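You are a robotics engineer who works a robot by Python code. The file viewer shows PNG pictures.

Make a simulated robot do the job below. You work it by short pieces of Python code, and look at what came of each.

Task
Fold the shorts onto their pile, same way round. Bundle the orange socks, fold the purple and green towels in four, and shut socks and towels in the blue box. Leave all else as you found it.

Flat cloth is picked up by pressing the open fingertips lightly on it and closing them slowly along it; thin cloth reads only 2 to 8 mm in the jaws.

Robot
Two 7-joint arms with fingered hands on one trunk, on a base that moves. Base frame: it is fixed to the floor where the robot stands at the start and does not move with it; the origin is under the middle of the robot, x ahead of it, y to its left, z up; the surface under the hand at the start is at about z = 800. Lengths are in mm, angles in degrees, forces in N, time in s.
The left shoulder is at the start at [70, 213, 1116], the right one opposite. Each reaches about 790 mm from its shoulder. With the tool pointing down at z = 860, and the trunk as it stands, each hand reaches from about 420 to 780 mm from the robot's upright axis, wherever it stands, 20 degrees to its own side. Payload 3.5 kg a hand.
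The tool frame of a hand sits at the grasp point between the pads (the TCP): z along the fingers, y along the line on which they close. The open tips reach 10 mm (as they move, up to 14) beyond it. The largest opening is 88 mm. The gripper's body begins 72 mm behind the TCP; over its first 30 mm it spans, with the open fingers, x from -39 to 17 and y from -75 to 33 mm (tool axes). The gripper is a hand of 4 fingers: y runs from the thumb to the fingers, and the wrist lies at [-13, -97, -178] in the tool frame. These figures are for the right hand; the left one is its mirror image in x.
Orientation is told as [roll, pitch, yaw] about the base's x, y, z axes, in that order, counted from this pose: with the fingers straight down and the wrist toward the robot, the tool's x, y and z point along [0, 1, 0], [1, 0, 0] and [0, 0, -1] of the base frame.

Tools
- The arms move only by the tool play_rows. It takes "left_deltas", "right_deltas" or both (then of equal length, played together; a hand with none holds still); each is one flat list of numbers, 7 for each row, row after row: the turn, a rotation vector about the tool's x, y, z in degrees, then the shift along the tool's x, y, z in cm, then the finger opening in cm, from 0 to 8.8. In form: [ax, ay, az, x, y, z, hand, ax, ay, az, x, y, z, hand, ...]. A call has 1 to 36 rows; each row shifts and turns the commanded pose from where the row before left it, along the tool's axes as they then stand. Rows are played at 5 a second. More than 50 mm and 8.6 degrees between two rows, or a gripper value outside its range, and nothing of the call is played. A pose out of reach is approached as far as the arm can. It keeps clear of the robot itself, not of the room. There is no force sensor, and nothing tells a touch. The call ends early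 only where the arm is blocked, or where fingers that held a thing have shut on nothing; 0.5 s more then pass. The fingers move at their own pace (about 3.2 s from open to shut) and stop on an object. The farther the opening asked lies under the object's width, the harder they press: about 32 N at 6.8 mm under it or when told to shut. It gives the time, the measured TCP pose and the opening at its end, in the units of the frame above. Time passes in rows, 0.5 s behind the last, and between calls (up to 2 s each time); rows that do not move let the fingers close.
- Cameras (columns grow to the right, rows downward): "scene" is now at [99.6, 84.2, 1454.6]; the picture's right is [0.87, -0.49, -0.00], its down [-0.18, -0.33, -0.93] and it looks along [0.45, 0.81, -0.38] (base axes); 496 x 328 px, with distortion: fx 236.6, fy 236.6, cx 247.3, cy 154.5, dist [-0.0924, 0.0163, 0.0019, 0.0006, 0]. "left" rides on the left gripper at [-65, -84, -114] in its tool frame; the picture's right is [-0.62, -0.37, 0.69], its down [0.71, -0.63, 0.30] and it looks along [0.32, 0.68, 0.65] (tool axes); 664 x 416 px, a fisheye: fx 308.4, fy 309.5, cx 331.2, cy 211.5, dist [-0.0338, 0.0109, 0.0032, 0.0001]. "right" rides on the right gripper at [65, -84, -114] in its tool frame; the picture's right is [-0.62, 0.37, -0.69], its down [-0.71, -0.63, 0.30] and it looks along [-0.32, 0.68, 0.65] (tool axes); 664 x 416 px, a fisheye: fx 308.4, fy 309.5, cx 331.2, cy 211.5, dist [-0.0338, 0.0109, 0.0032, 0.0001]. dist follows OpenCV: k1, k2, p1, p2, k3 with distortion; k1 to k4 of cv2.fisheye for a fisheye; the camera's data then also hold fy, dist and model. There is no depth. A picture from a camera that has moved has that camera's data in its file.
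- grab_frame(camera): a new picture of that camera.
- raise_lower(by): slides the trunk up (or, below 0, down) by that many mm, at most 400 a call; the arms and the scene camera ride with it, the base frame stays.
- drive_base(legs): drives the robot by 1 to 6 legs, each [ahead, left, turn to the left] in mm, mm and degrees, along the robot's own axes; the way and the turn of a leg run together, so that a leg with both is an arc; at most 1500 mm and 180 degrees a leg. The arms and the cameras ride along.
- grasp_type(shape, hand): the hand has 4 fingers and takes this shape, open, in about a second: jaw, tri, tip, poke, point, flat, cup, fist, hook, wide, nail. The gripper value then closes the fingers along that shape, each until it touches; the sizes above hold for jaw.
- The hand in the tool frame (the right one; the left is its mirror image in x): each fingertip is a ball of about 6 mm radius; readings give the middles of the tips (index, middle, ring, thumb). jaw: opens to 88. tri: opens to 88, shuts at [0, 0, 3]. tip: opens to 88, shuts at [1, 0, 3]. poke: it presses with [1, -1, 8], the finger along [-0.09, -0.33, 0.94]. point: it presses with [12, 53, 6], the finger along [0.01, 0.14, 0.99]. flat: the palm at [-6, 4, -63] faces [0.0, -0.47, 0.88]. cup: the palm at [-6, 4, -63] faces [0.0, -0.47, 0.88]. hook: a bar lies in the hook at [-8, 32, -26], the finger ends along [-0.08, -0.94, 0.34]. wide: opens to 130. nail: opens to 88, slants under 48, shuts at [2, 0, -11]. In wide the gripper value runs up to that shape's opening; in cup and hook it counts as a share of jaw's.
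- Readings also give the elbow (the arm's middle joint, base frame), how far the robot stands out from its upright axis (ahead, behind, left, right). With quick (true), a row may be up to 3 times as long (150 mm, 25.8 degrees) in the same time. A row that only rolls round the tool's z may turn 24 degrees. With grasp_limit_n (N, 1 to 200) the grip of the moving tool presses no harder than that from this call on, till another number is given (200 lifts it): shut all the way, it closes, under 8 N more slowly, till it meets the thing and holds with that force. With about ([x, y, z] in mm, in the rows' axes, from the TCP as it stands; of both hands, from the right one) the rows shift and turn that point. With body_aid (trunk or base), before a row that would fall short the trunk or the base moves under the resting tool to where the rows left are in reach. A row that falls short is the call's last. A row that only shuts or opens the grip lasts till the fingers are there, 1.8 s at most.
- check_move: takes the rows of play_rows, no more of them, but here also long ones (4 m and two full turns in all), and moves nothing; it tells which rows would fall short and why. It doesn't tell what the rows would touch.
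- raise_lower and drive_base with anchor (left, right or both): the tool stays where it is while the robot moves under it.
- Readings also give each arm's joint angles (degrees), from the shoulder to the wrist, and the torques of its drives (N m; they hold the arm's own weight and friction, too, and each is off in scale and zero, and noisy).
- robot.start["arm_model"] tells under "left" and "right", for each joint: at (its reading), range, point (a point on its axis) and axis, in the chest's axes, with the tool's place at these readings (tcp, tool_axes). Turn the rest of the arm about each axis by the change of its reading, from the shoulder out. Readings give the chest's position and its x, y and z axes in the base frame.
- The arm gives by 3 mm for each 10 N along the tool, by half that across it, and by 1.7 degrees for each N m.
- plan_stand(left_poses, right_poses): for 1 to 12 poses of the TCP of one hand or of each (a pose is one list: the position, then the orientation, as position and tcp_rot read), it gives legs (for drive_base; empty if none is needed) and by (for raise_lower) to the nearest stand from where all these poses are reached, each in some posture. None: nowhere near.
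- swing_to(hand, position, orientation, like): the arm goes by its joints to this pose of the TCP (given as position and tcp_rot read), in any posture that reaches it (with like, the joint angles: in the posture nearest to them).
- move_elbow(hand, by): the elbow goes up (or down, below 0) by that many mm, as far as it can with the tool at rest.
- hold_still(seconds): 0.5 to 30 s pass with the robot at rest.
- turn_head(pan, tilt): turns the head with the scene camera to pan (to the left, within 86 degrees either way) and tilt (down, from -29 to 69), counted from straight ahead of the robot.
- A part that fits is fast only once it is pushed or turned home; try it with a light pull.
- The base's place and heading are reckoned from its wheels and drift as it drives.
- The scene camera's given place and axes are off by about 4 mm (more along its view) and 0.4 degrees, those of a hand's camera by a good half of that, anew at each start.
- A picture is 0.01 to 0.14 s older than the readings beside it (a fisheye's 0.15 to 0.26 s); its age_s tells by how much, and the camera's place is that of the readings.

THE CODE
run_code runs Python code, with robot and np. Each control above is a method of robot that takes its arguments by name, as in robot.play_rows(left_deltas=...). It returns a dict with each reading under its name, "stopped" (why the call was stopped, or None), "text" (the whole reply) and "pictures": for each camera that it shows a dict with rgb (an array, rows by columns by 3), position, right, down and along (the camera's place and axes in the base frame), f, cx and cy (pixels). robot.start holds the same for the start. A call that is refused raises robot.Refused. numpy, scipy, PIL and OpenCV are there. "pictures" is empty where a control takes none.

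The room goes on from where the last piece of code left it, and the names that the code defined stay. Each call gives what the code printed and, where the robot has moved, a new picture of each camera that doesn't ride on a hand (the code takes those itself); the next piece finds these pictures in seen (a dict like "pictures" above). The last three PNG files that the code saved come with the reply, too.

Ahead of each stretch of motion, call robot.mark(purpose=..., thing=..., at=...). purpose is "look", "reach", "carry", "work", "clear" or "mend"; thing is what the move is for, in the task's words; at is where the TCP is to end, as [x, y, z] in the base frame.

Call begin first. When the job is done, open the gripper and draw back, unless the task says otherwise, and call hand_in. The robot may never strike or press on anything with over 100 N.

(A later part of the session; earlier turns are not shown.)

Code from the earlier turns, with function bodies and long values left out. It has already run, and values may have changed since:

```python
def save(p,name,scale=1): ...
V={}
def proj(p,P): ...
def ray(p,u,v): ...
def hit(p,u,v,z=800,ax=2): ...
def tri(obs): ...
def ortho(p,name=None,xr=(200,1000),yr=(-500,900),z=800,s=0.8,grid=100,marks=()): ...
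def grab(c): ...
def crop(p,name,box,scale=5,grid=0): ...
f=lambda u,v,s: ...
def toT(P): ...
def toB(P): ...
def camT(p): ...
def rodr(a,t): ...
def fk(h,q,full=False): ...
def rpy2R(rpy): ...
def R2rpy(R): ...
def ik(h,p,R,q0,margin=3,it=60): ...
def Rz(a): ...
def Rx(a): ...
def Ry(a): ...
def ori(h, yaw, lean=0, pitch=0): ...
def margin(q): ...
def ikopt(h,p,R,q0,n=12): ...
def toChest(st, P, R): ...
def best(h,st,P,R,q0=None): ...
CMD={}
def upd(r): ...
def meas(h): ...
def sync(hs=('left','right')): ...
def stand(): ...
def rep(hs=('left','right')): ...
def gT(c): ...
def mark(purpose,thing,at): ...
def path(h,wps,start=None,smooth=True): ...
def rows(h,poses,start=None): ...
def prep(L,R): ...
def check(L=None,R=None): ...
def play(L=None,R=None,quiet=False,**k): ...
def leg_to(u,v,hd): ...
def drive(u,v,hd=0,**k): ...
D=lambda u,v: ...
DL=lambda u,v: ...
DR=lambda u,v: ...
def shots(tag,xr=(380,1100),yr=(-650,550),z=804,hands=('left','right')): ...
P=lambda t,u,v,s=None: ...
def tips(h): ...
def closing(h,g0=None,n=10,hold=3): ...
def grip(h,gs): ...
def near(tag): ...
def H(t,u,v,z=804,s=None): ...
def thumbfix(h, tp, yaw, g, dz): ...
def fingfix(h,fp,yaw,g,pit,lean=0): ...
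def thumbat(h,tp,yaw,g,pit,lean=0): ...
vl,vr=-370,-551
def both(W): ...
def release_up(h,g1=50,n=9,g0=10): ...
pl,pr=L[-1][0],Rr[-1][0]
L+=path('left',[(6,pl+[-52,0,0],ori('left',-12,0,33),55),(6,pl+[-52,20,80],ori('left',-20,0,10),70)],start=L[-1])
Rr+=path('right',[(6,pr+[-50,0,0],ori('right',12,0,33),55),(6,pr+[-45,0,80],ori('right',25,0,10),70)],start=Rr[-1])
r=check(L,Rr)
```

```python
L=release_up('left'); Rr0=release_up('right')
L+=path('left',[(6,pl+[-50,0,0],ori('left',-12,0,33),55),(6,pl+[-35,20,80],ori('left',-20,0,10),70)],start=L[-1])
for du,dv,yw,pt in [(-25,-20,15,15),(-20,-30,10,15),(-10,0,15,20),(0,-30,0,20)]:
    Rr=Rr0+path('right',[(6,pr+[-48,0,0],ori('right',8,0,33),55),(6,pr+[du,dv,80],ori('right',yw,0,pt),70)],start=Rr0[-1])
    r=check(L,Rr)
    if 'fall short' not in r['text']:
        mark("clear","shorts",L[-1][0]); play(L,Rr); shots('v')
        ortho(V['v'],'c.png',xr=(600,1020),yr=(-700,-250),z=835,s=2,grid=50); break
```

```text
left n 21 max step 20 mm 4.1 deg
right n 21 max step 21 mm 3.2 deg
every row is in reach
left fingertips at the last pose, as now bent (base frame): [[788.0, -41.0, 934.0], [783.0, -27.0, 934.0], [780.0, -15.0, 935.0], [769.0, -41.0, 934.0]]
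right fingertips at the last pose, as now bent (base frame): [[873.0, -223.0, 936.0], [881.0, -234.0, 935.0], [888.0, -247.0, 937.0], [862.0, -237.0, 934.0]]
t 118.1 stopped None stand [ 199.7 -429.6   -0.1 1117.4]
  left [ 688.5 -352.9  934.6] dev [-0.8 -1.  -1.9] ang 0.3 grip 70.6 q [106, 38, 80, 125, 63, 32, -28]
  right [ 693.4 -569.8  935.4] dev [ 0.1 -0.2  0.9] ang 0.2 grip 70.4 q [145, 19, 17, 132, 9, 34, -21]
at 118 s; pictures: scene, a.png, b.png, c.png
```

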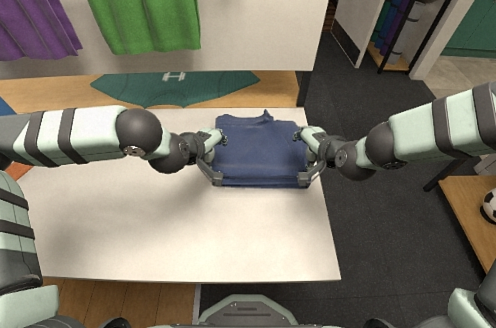

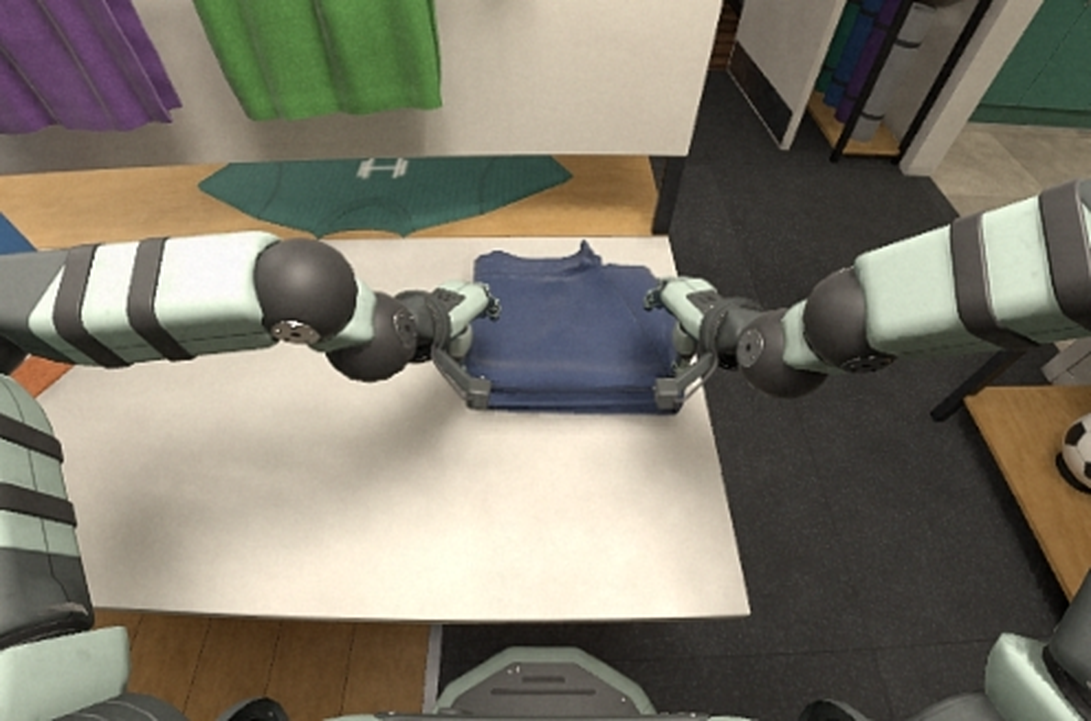

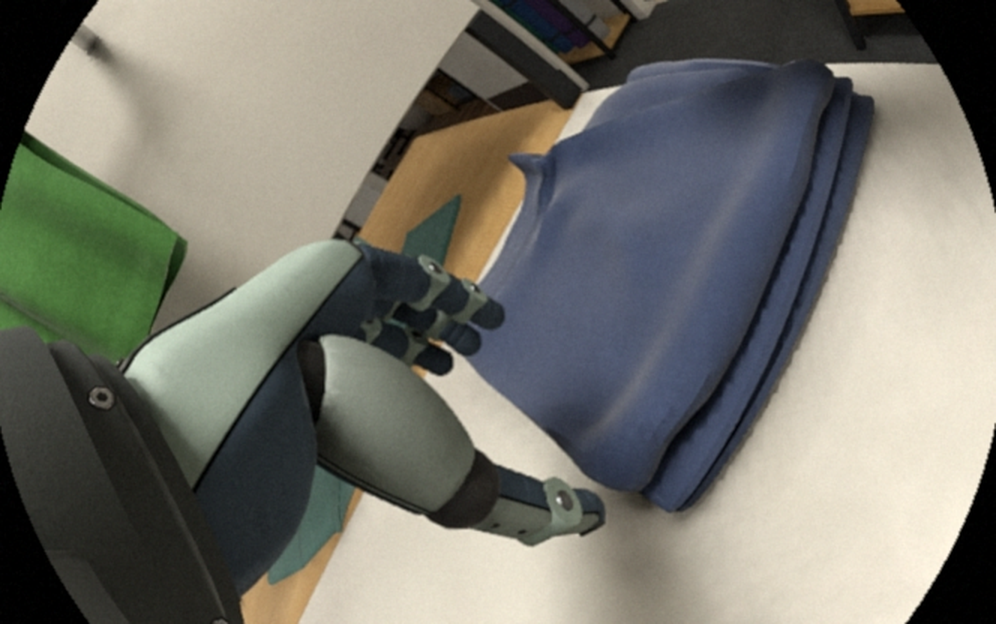

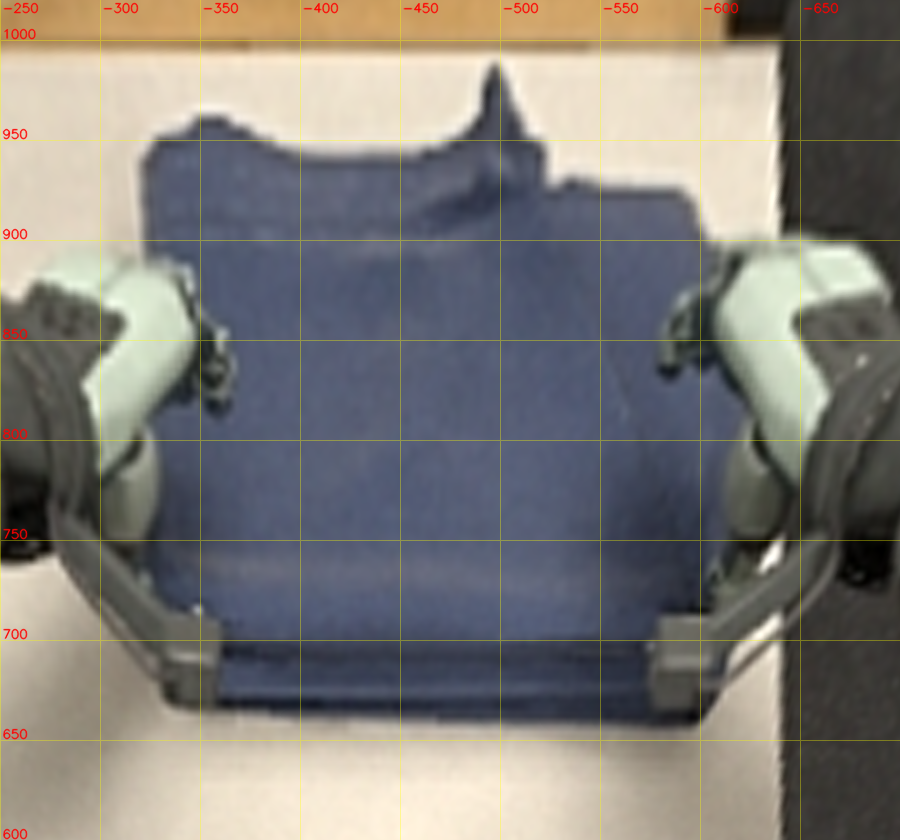

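```python
def sweep(h,st,Pp,yaw,pits):
    q=None;out=[]
    for pt in pits:
        m,q2=best(h,st,Pp,ori(h,yaw,0,pt),q)
        if m<5: m,q2=best(h,st,Pp,ori(h,yaw,0,pt))
        q=q2; out.append(round(m))
    return out
pits=[40,20,0,-20,-40,-60]
for yaw in (0,30,62,85,107):
    for x,y in [(400,-50),(450,0),(450,-150),(520,-50),(520,-200)]:
        print(yaw,(x,y),sweep('right',(0,0,0,1116),(x,y,825),yaw,pits))
print()
for st in [(240,330,-10,1116),(240,400,-20,1116),(240,300,0,1116)]:
    for h,Pp,o in [('left',(945,378,808),(22,0,1)),('left',(945,378,808),(0,0,1)),('left',(945,378,808),(-68,0,1)),('right',(655,378,808),(-23,0,1)),('right',(655,378,808),(0,0,1)),('right',(655,378,808),(67,0,1))]:
        m,q=best(h,st,Pp,ori(h,*o)); print(st,h,Pp,o,round(m),q.round())
```

```text
0 (400, -50) [-10, 10, 10, 28, 29, 22]
0 (450, 0) [8, 19, 13, 24, 19, 7]
0 (450, -150) [13, 11, 18, 31, 37, 25]
0 (520, -50) [23, 31, 10, 28, 17, 9]
0 (520, -200) [24, 23, 33, 46, 33, 23]
30 (400, -50) [12, 8, 14, 28, 26, 11]
30 (450, 0) [23, 20, 29, 29, 16, -26]
30 (450, -150) [18, 14, 20, 33, 35, 16]
30 (520, -50) [33, 31, 41, 32, 13, -9]
30 (520, -200) [33, 30, 37, 50, 31, 14]
62 (400, -50) [22, 17, 21, 31, 23, 5]
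62 (450, 0) [33, 29, 35, 32, 13, -33]
62 (450, -150) [36, 29, 30, 37, 33, 13]
62 (520, -50) [48, 44, 50, 32, 11, -12]
62 (520, -200) [56, 49, 49, 50, 31, 10]
85 (400, -50) [37, 30, 29, 34, 22, 5]
85 (450, 0) [49, 43, 44, 31, 13, -28]
85 (450, -150) [54, 44, 39, 40, 32, 16]
85 (520, -50) [61, 56, 46, 31, 12, -29]
85 (520, -200) [49, 64, 57, 46, 31, 15]
107 (400, -50) [54, 43, 38, 37, 23, 6]
107 (450, 0) [52, 47, 41, 29, 13, -17]
107 (450, -150) [40, 58, 49, 43, 33, 18]
107 (520, -50) [37, 44, 37, 28, 14, -9]
107 (520, -200) [13, 38, 48, 40, 31, 21]

(240, 330, -10, 1116) left (945, 378, 808) (22, 0, 1) 21 [94. -2. 40. 40. 52. -2. -5.]
(240, 330, -10, 1116) left (945, 378, 808) (0, 0, 1) 35 [ 96.  12.  49.  55.  40.   6. -28.]
(240, 330, -10, 1116) left (945, 378, 808) (-68, 0, 1) -1 [ 81.   8.  39.  11.   0. -57. -76.]
(240, 330, -10, 1116) right (655, 378, 808) (-23, 0, 1) -24 [ 98. -20.  69.  91.  81.  24.  35.]
(240, 330, -10, 1116) right (655, 378, 808) (0, 0, 1) 6 [ 98. -17.  68.  97.  75.  32.  16.]
(240, 330, -10, 1116) right (655, 378, 808) (67, 0, 1) 32 [ 92.   9.  70.  99.  33.   9. -80.]
(240, 400, -20, 1116) left (945, 378, 808) (22, 0, 1) 25 [98.  2. 32. 48. 53. -4.  9.]
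(240, 400, -20, 1116) left (945, 378, 808) (0, 0, 1) 38 [101.  15.  40.  62.  41.   6. -15.]
(240, 400, -20, 1116) left (945, 378, 808) (-68, 0, 1) 41 [ 94.  23.  36.  43.   2. -38. -73.]
(240, 400, -20, 1116) right (655, 378, 808) (-23, 0, 1) -11 [ 97. -20.  69.  92.  81.  28.  27.]
(240, 400, -20, 1116) right (655, 378, 808) (0, 0, 1) 11 [ 96. -12.  70. 100.  69.  35.   2.]
(240, 400, -20, 1116) right (655, 378, 808) (67, 0, 1) 32 [ 91.   9.  72.  96.  34.   1. -91.]
(240, 300, 0, 1116) left (945, 378, 808) (22, 0, 1) 4 [ 86. -19.   7.  19.  36. -29.  10.]
(240, 300, 0, 1116) left (945, 378, 808) (0, 0, 1) 20 [ 90.  -3.  50.  34.  39.  -4. -37.]
(240, 300, 0, 1116) left (945, 378, 808) (-68, 0, 1) -28 [ 81.  -1.  38.   9.   0. -58. -78.]
(240, 300, 0, 1116) right (655, 378, 808) (-23, 0, 1) -18 [103. -20.  63.  92.  81.  16.  46.]
(240, 300, 0, 1116) right (655, 378, 808) (0, 0, 1) 7 [103. -16.  63. 100.  75.  27.  29.]
(240, 300, 0, 1116) right (655, 378, 808) (67, 0, 1) 39 [ 93.  16.  68. 105.  33.  15. -74.]
at 118 s; pictures: none, as the robot has not moved
```

```python
def lift(by,**k):
    off={h:CMD[h][0]-meas(h)[0] for h in CMD}
    r=upd(robot.raise_lower(by=by,**k)); sync()
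    for h in off: CMD[h][0]=CMD[h][0]+off[h]
    return r
mark("reach","orange socks",(640,390,1015))
lift(80); drive(150,530,0); shots('w')
ortho(V['w'],'c.png',xr=(380,1080),yr=(0,900),z=803,s=1.2,grid=50)
```

```text
t 124.9 stopped None stand [ 142.   524.3    0.5 1196.4]
  left [ 628.6  609.  1014.6] dev [-0.8 -1.  -1.9] ang 0.0 grip 70.6 q [106, 39, 80, 126, 63, 32, -28]
  right [ 637.3  391.4 1014.9] dev [ 0.1 -0.2  0.9] ang 0.0 grip 70.4 q [145, 19, 18, 132, 10, 34, -21]
at 125 s; pictures: scene, a.png, b.png, c.png
```

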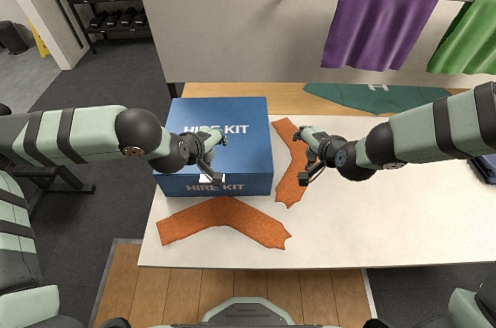

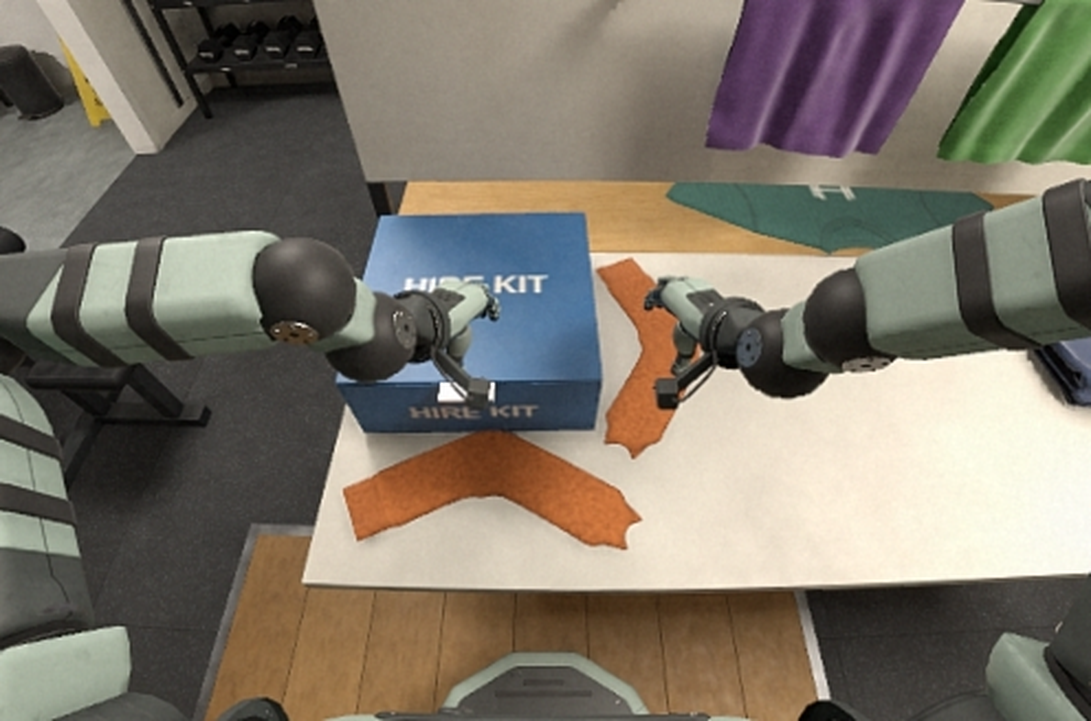

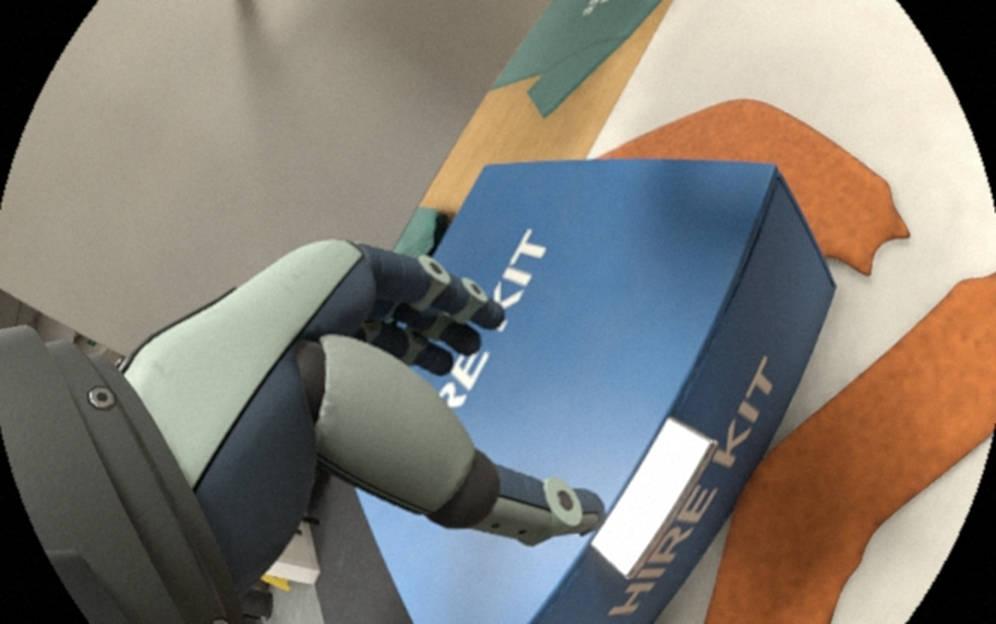

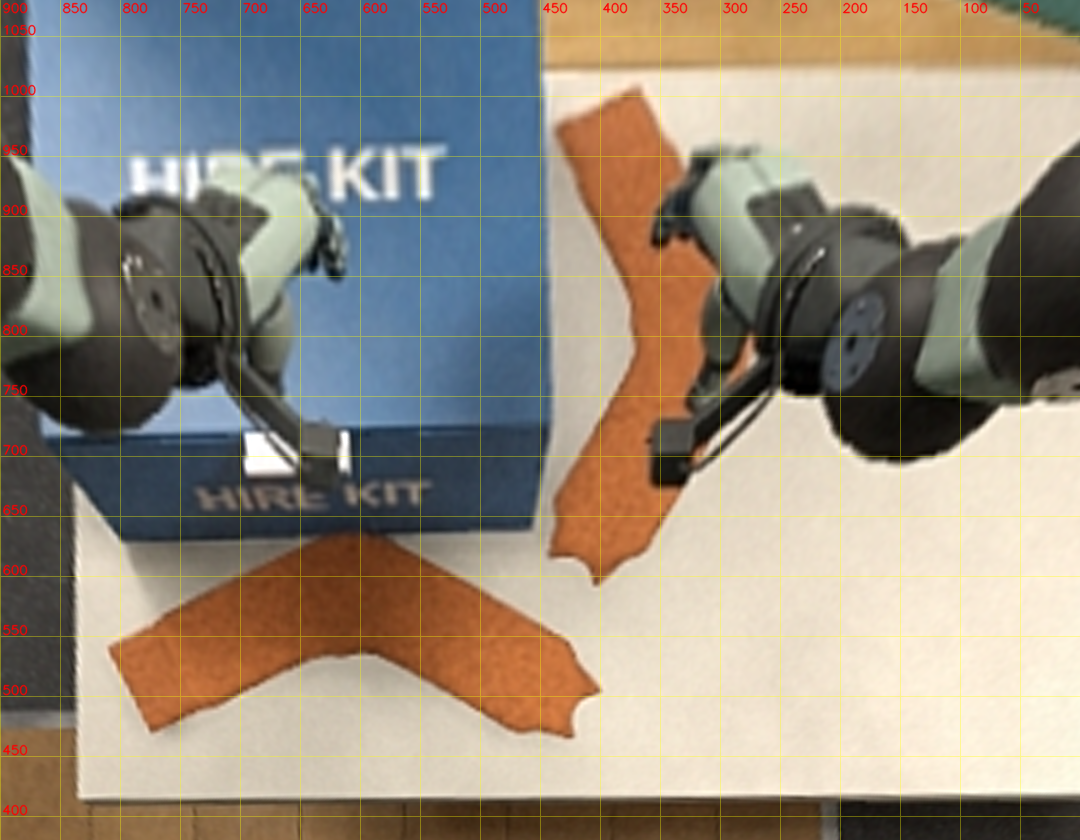

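```python
Ro=ori('right',0,0,1.5)
R1=path('right',[(6,(760,340,910),ori('right',3,0,3),84),(4,(800,336,830),Ro,84),(2,(800,336,811),Ro,84),(2,(800,336,806),Ro,84)])
R2=path('right',[(8,(770,200,806),ori('right',8,0,1.5),84),(7,(695,135,806),ori('right',45,0,1.5),84),(7,(628,128,806),ori('right',90,0,1.5),84)],start=R1[-1])
check(None,R1+R2)
```

```text
right n 36 max step 38 mm 6.4 deg
every row is in reach
right fingertips at the last pose, as now bent (base frame): [[499.0, 410.0, 804.0], [511.0, 416.0, 805.0], [524.0, 422.0, 808.0], [537.0, 337.0, 804.0]]
at 125 s; pictures: scene
```

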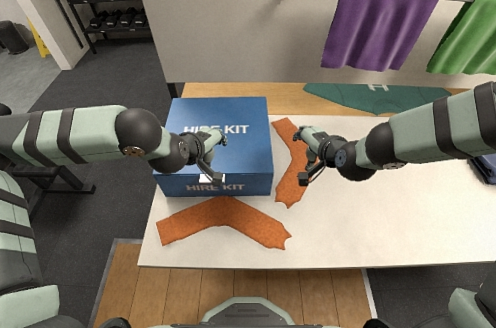

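```python
mark("reach","orange socks",(800,336,806))
play(None,R1)
mark("carry","orange socks",(628,128,806))
play(None,R2[:8]); shots('x',hands=('right',))
```

```text
t 128.0 stopped None stand [ 142.   524.3    0.5 1196.4]
  right [800.6 336.5 808.2] dev [0.6 0.5 2.2] ang 0.2 grip 78.8 q [98, 8, 16, 65, 10, 6, -13]
t 129.9 stopped None stand [ 142.   524.3    0.5 1196.4]
  right [769.8 200.4 808.7] dev [-0.2  0.4  2.7] ang 0.3 grip 75.4 q [100, 24, 5, 68, -11, 1, -30]
at 132 s; pictures: scene, a.png, c.png
```

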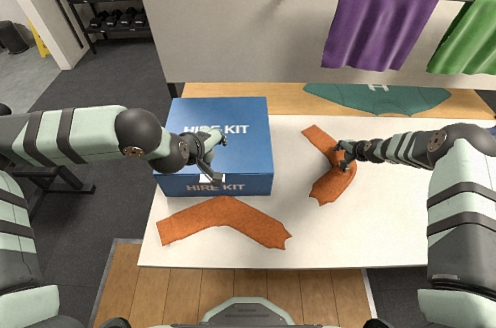

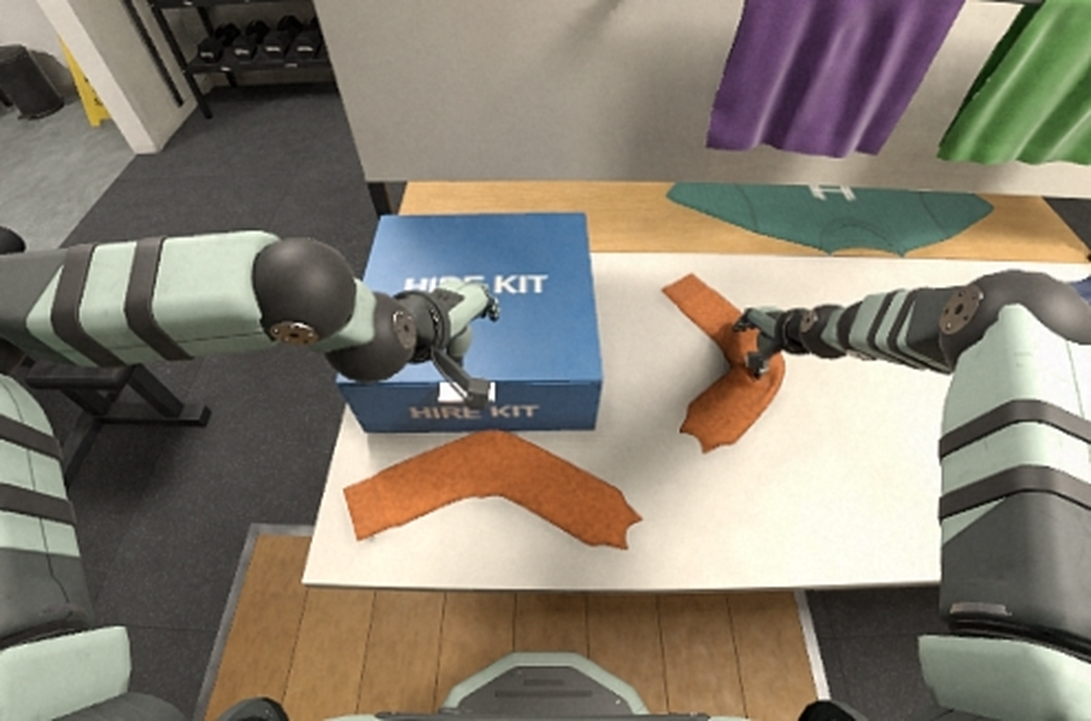

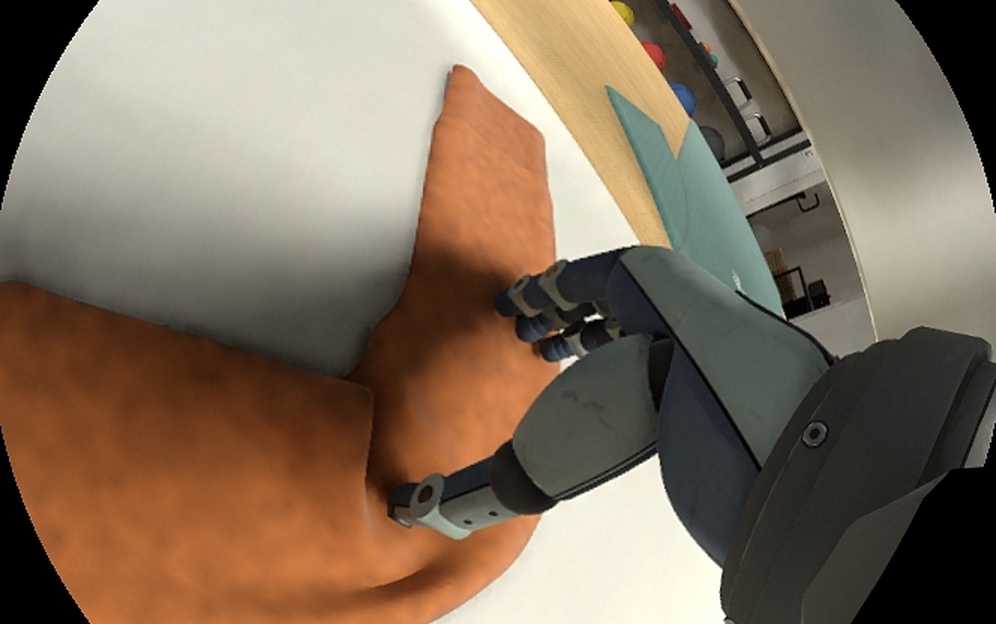

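```python
print('toe',H('x',680,432),H('x',703,452),'cuff',H('x',662,291),H('x',692,273))
ortho(V['x'],'a.png',xr=(380,1080),yr=(-200,600),z=803,s=1.2,grid=50)
```

```text
toe [634.9 330.1 804. ] [602.6 301.1 804. ] cuff [919.7 320.8 804. ] [967.  257.8 804. ]
at 132 s; pictures: a.png
```

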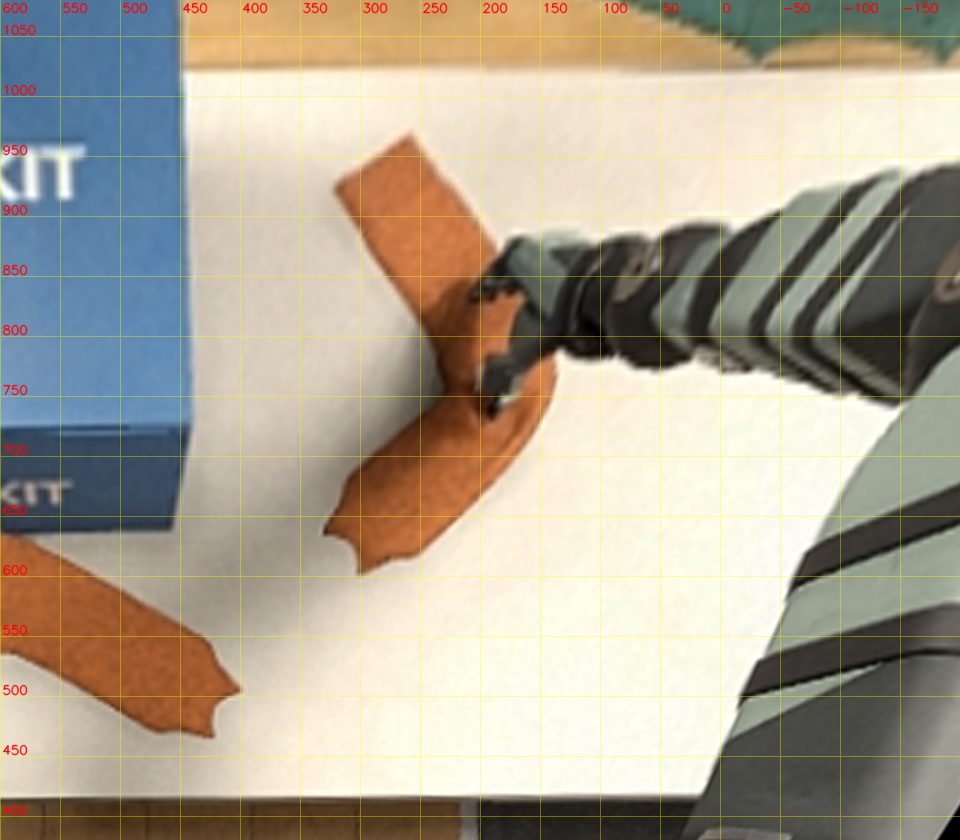

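```python
R1=path('right',[(3,(765,203,840),None,25),(6,(660,275,842),ori('right',-5,0,2),25),(3,(646,282,812),ori('right',-8,0,2),25),(2,(646,282,806),None,25)])
R2=path('right',[(5,(575,250,806),ori('right',0,0,2),25),(6,(515,165,806),ori('right',20,0,2),25),(5,(500,85,806),ori('right',38,0,2),25)],start=R1[-1])
r=check(None,R1+R2)
if 'fall short' not in r['text']:
    mark("mend","orange socks",(646,282,806)); play(None,R1)
    mark("carry","orange socks",(500,85,806)); play(None,R2); shots('y',hands=('right',))
    ortho(V['y'],'b.png',xr=(380,1080),yr=(-200,600),z=803,s=1.2,grid=50)
```

```text
right n 30 max step 29 mm 3.6 deg
every row is in reach
right fingertips at the last pose, as now bent (base frame): [[439.0, 328.0, 805.0], [452.0, 323.0, 805.0], [464.0, 315.0, 808.0], [399.0, 244.0, 804.0]]
t 137.7 stopped None stand [ 142.   524.2    0.5 1196.9]
  right [645.8 282.4 809.4] dev [-0.2  0.4  3.4] ang 0.3 grip 26.8 q [110, 19, 11, 109, 12, 37, -8]
t 141.5 stopped None stand [ 142.   524.3    0.5 1197.4]
  right [500.7  86.8 810.9] dev [0.7 1.8 4.9] ang 0.1 grip 27.2 q [112, 48, -35, 95, -57, -7, -83]
at 142 s; pictures: scene, a.png, c.png, b.png
```

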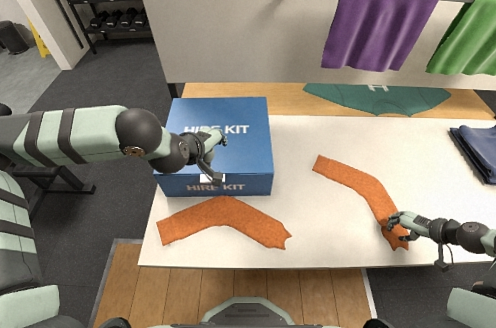

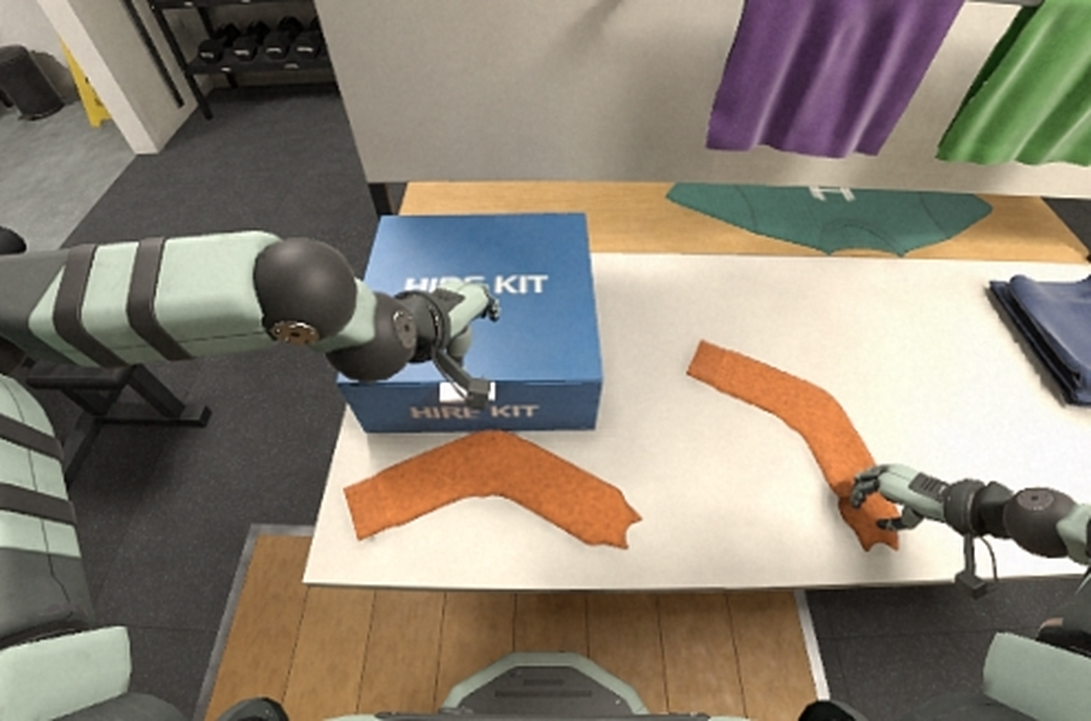

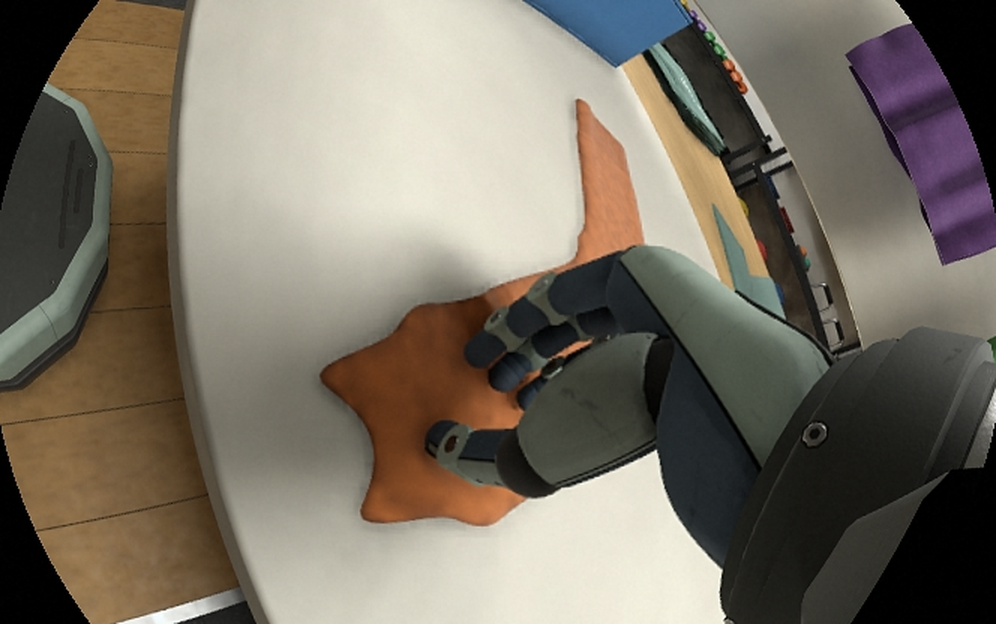

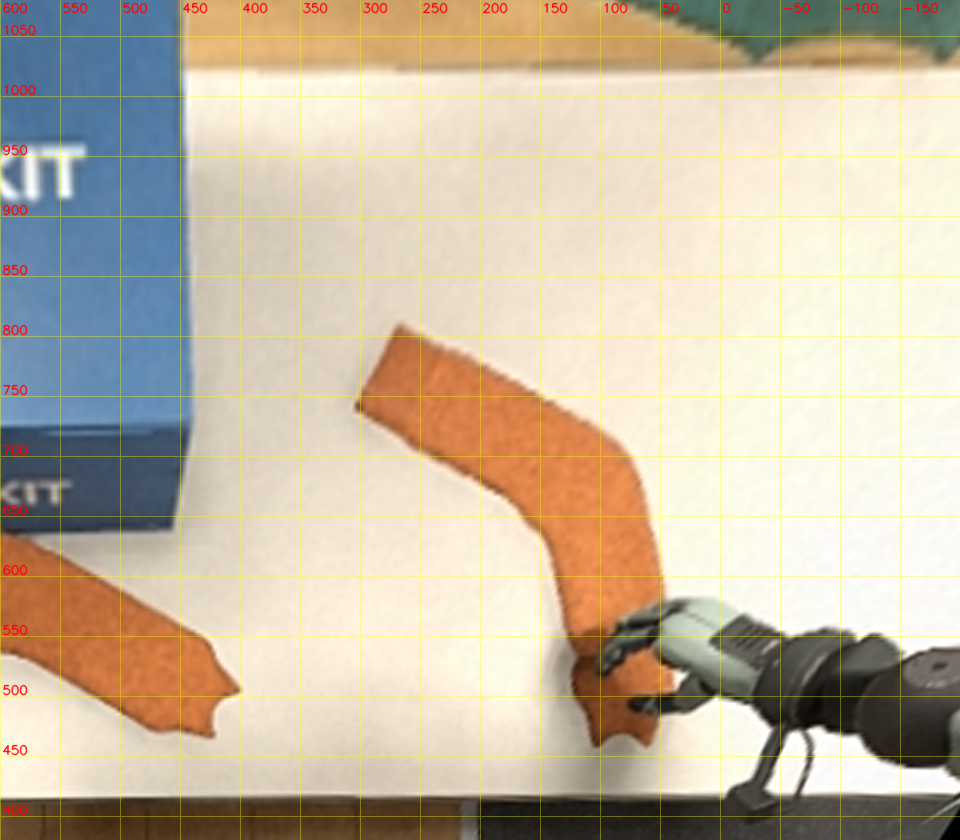

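```python
pl=np.array([521,757,806.]); pr=np.array([507,456,806.])
Ol=ori('left',-66,0,2); Or=ori('right',62,0,2)
L=path('left',[(6,(545,700,1000),ori('left',-45,0,5),52),(8,pl+[0,0,36],Ol,52)])
Rr=path('right',[(3,(500,90,845),None,52),(11,pr+[0,0,36],Or,52)])
r=check(L,Rr)
if 'fall short' not in r['text']:
    mark("reach","orange socks",pl); play(L,Rr)
    V['zl']=gT('left');V['zr']=gT('right')
    ortho(V['zl'],'a.png',xr=(400,660),yr=(600,880),z=803,s=3,grid=50,marks=tips('left'))
    ortho(V['zr'],'b.png',xr=(400,660),yr=(350,630),z=803,s=3,grid=50,marks=tips('right'))
```

```text
left n 14 max step 30 mm 4.4 deg
right n 14 max step 49 mm 2.2 deg
every row is in reach
left fingertips at the last pose, as now bent (base frame): [[191.0, 872.0, 838.0], [200.0, 883.0, 839.0], [209.0, 893.0, 842.0], [132.0, 931.0, 837.0]]
right fingertips at the last pose, as now bent (base frame): [[271.0, 643.0, 841.0], [285.0, 643.0, 841.0], [299.0, 642.0, 844.0], [274.0, 605.0, 841.0]]
t 145.5 stopped None stand [ 142.   524.3    0.5 1197.3]
  left [521.3 756.  840.4] dev [ 0.3 -1.  -1.6] ang 0.2 grip 52.2 q [84, 74, 67, 117, 30, -4, -120]
  right [507.6 456.1 843.4] dev [0.6 0.1 1.4] ang 0.2 grip 51.1 q [115, 0, -1, 126, -39, 26, -74]
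at 146 s; pictures: scene, a.png, b.png
```

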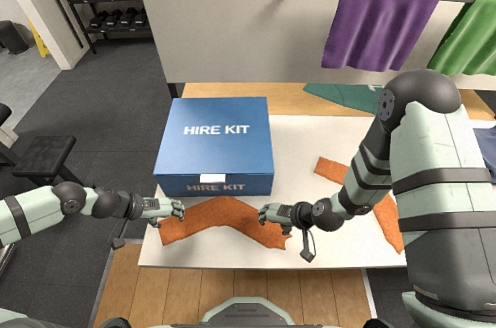

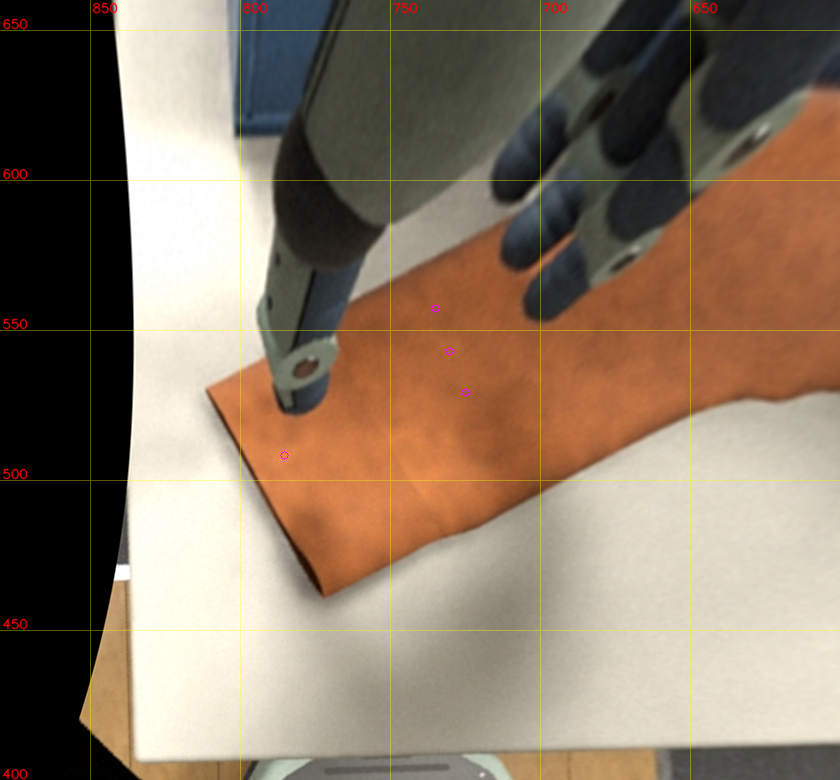

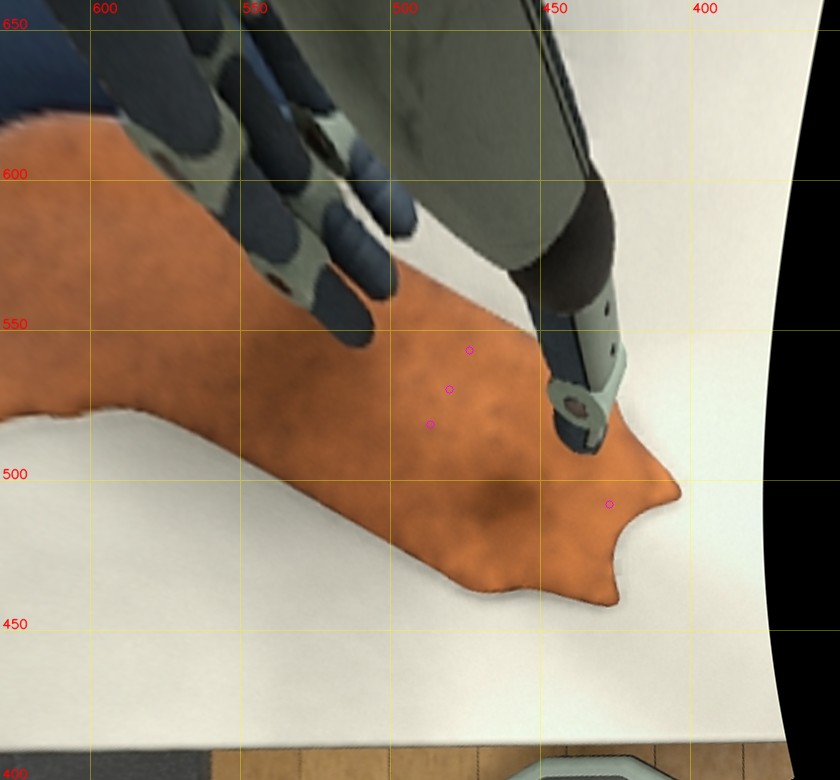

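```python
pl=np.array([512,757,806.]); pr=np.array([503,460,805.])
play(path('left',[(3,pl+[0,0,6],None,None),(2,pl,None,None)]),path('right',[(3,pr+[0,0,6],None,None),(2,pr,None,None)]))
mark("work","orange socks",pl)
play(grip('left',[40,28]),grip('right',[40,28]),grasp_limit_n=12)
near('z')
```

```text
t 146.9 stopped None stand [ 142.   524.3    0.5 1197.6]
  left [512.8 754.6 808.6] dev [ 0.8 -2.4  2.6] ang 0.4 grip 52.7 q [80, 72, 64, 115, 24, -3, -123]
  right [503.  459.8 809.9] dev [-0.  -0.2  4.9] ang 0.3 grip 50.8 q [108, 0, 0, 122, -38, 28, -75]
t 149.0 stopped None stand [ 142.1  524.3    0.5 1197.3]
  left [513.1 754.4 807.8] dev [ 1.1 -2.6  1.8] ang 0.4 grip 25.6 q [80, 72, 64, 114, 24, -3, -123]
  right [504.1 460.7 809.3] dev [1.1 0.7 4.3] ang 0.2 grip 26.8 q [108, 0, 0, 122, -39, 28, -76]
at 150 s; pictures: scene, a.png, b.png
```

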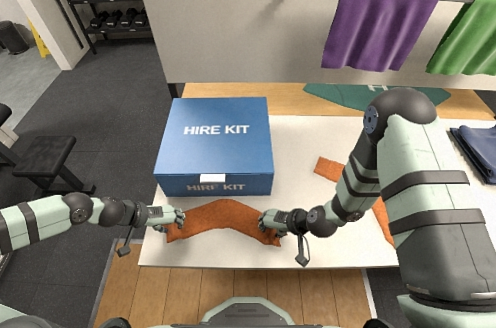

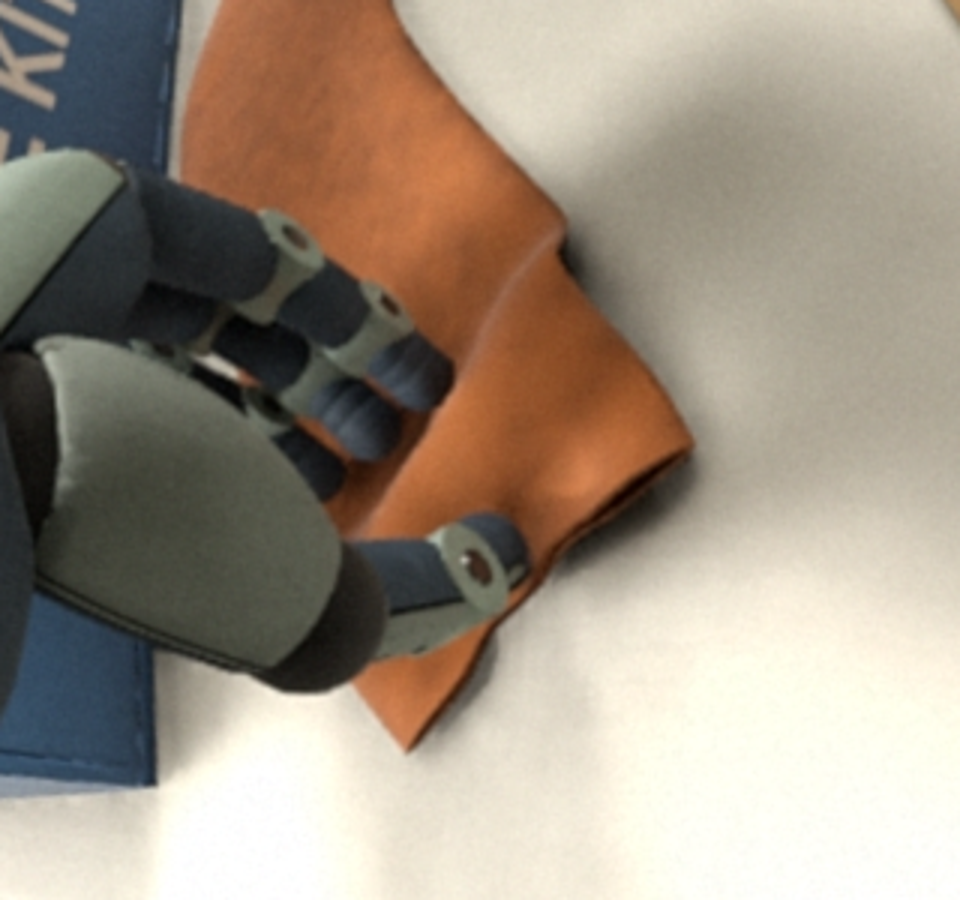

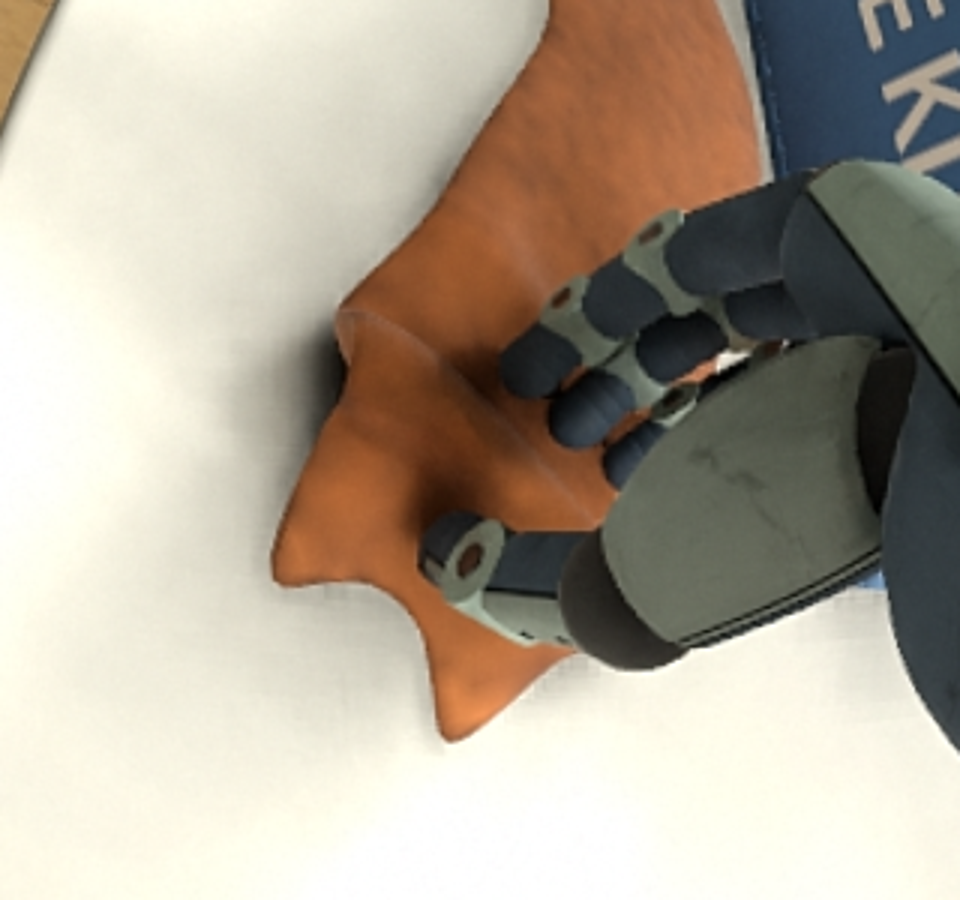

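```python
play(grip('left',[0,0]),grip('right',[0,0]),grasp_limit_n=12)
print('A toe',H('yr',372,445),H('yr',322,378),H('yr',365,517),'cuff',H('yr',580,100),H('y',688,374),H('y',702,340))
mark("carry","orange socks",(540,735,975))
L=path('left',[(4,(512,742,850),None,0),(7,(545,728,975),ori('left',-76,0,2),0)])
Rr=path('right',[(4,(503,475,850),None,0),(7,(490,478,975),ori('right',52,0,2),0)])
r=check(L,Rr)
if 'fall short' not in r['text']: play(L,Rr); shots('A')
```

```text
t 151.9 stopped None stand [ 142.   524.2    0.5 1197.1]
  left [512.9 755.  808.5] dev [ 0.9 -2.   2.5] ang 0.3 grip 0.0 q [80, 72, 64, 114, 24, -3, -123]
  right [503.1 460.  810.4] dev [0.1 0.  5.4] ang 0.2 grip 0.0 q [108, 0, 0, 122, -39, 28, -75]
A toe [462.5  82.4 804. ] [451.9 103.9 804. ] [453.4  63.2 804. ] cuff [725.5 308.2 804. ] [738.8 301.8 804. ] [808.3 266.9 804. ]
left n 11 max step 25 mm 1.4 deg
right n 11 max step 24 mm 1.4 deg
every row is in reach
left fingertips at the last pose, as now bent (base frame): [[190.0, 881.0, 970.0], [206.0, 891.0, 969.0], [215.0, 902.0, 972.0], [193.0, 892.0, 970.0]]
right fingertips at the last pose, as now bent (base frame): [[244.0, 640.0, 973.0], [260.0, 638.0, 973.0], [273.0, 631.0, 976.0], [249.0, 628.0, 973.0]]
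t 154.6 stopped None stand [ 142.   524.2    0.5 1196.9]
  left [545.  727.4 973.7] dev [ 0.  -0.6 -1.3] ang 0.1 grip 0.0 q [101, 70, 78, 120, 51, -19, -110]
  right [490.8 477.5 976.5] dev [ 0.8 -0.5  1.5] ang 0.3 grip 0.0 q [150, -8, 7, 144, -30, 24, -46]
at 155 s; pictures: scene, a.png, b.png, c.png
```

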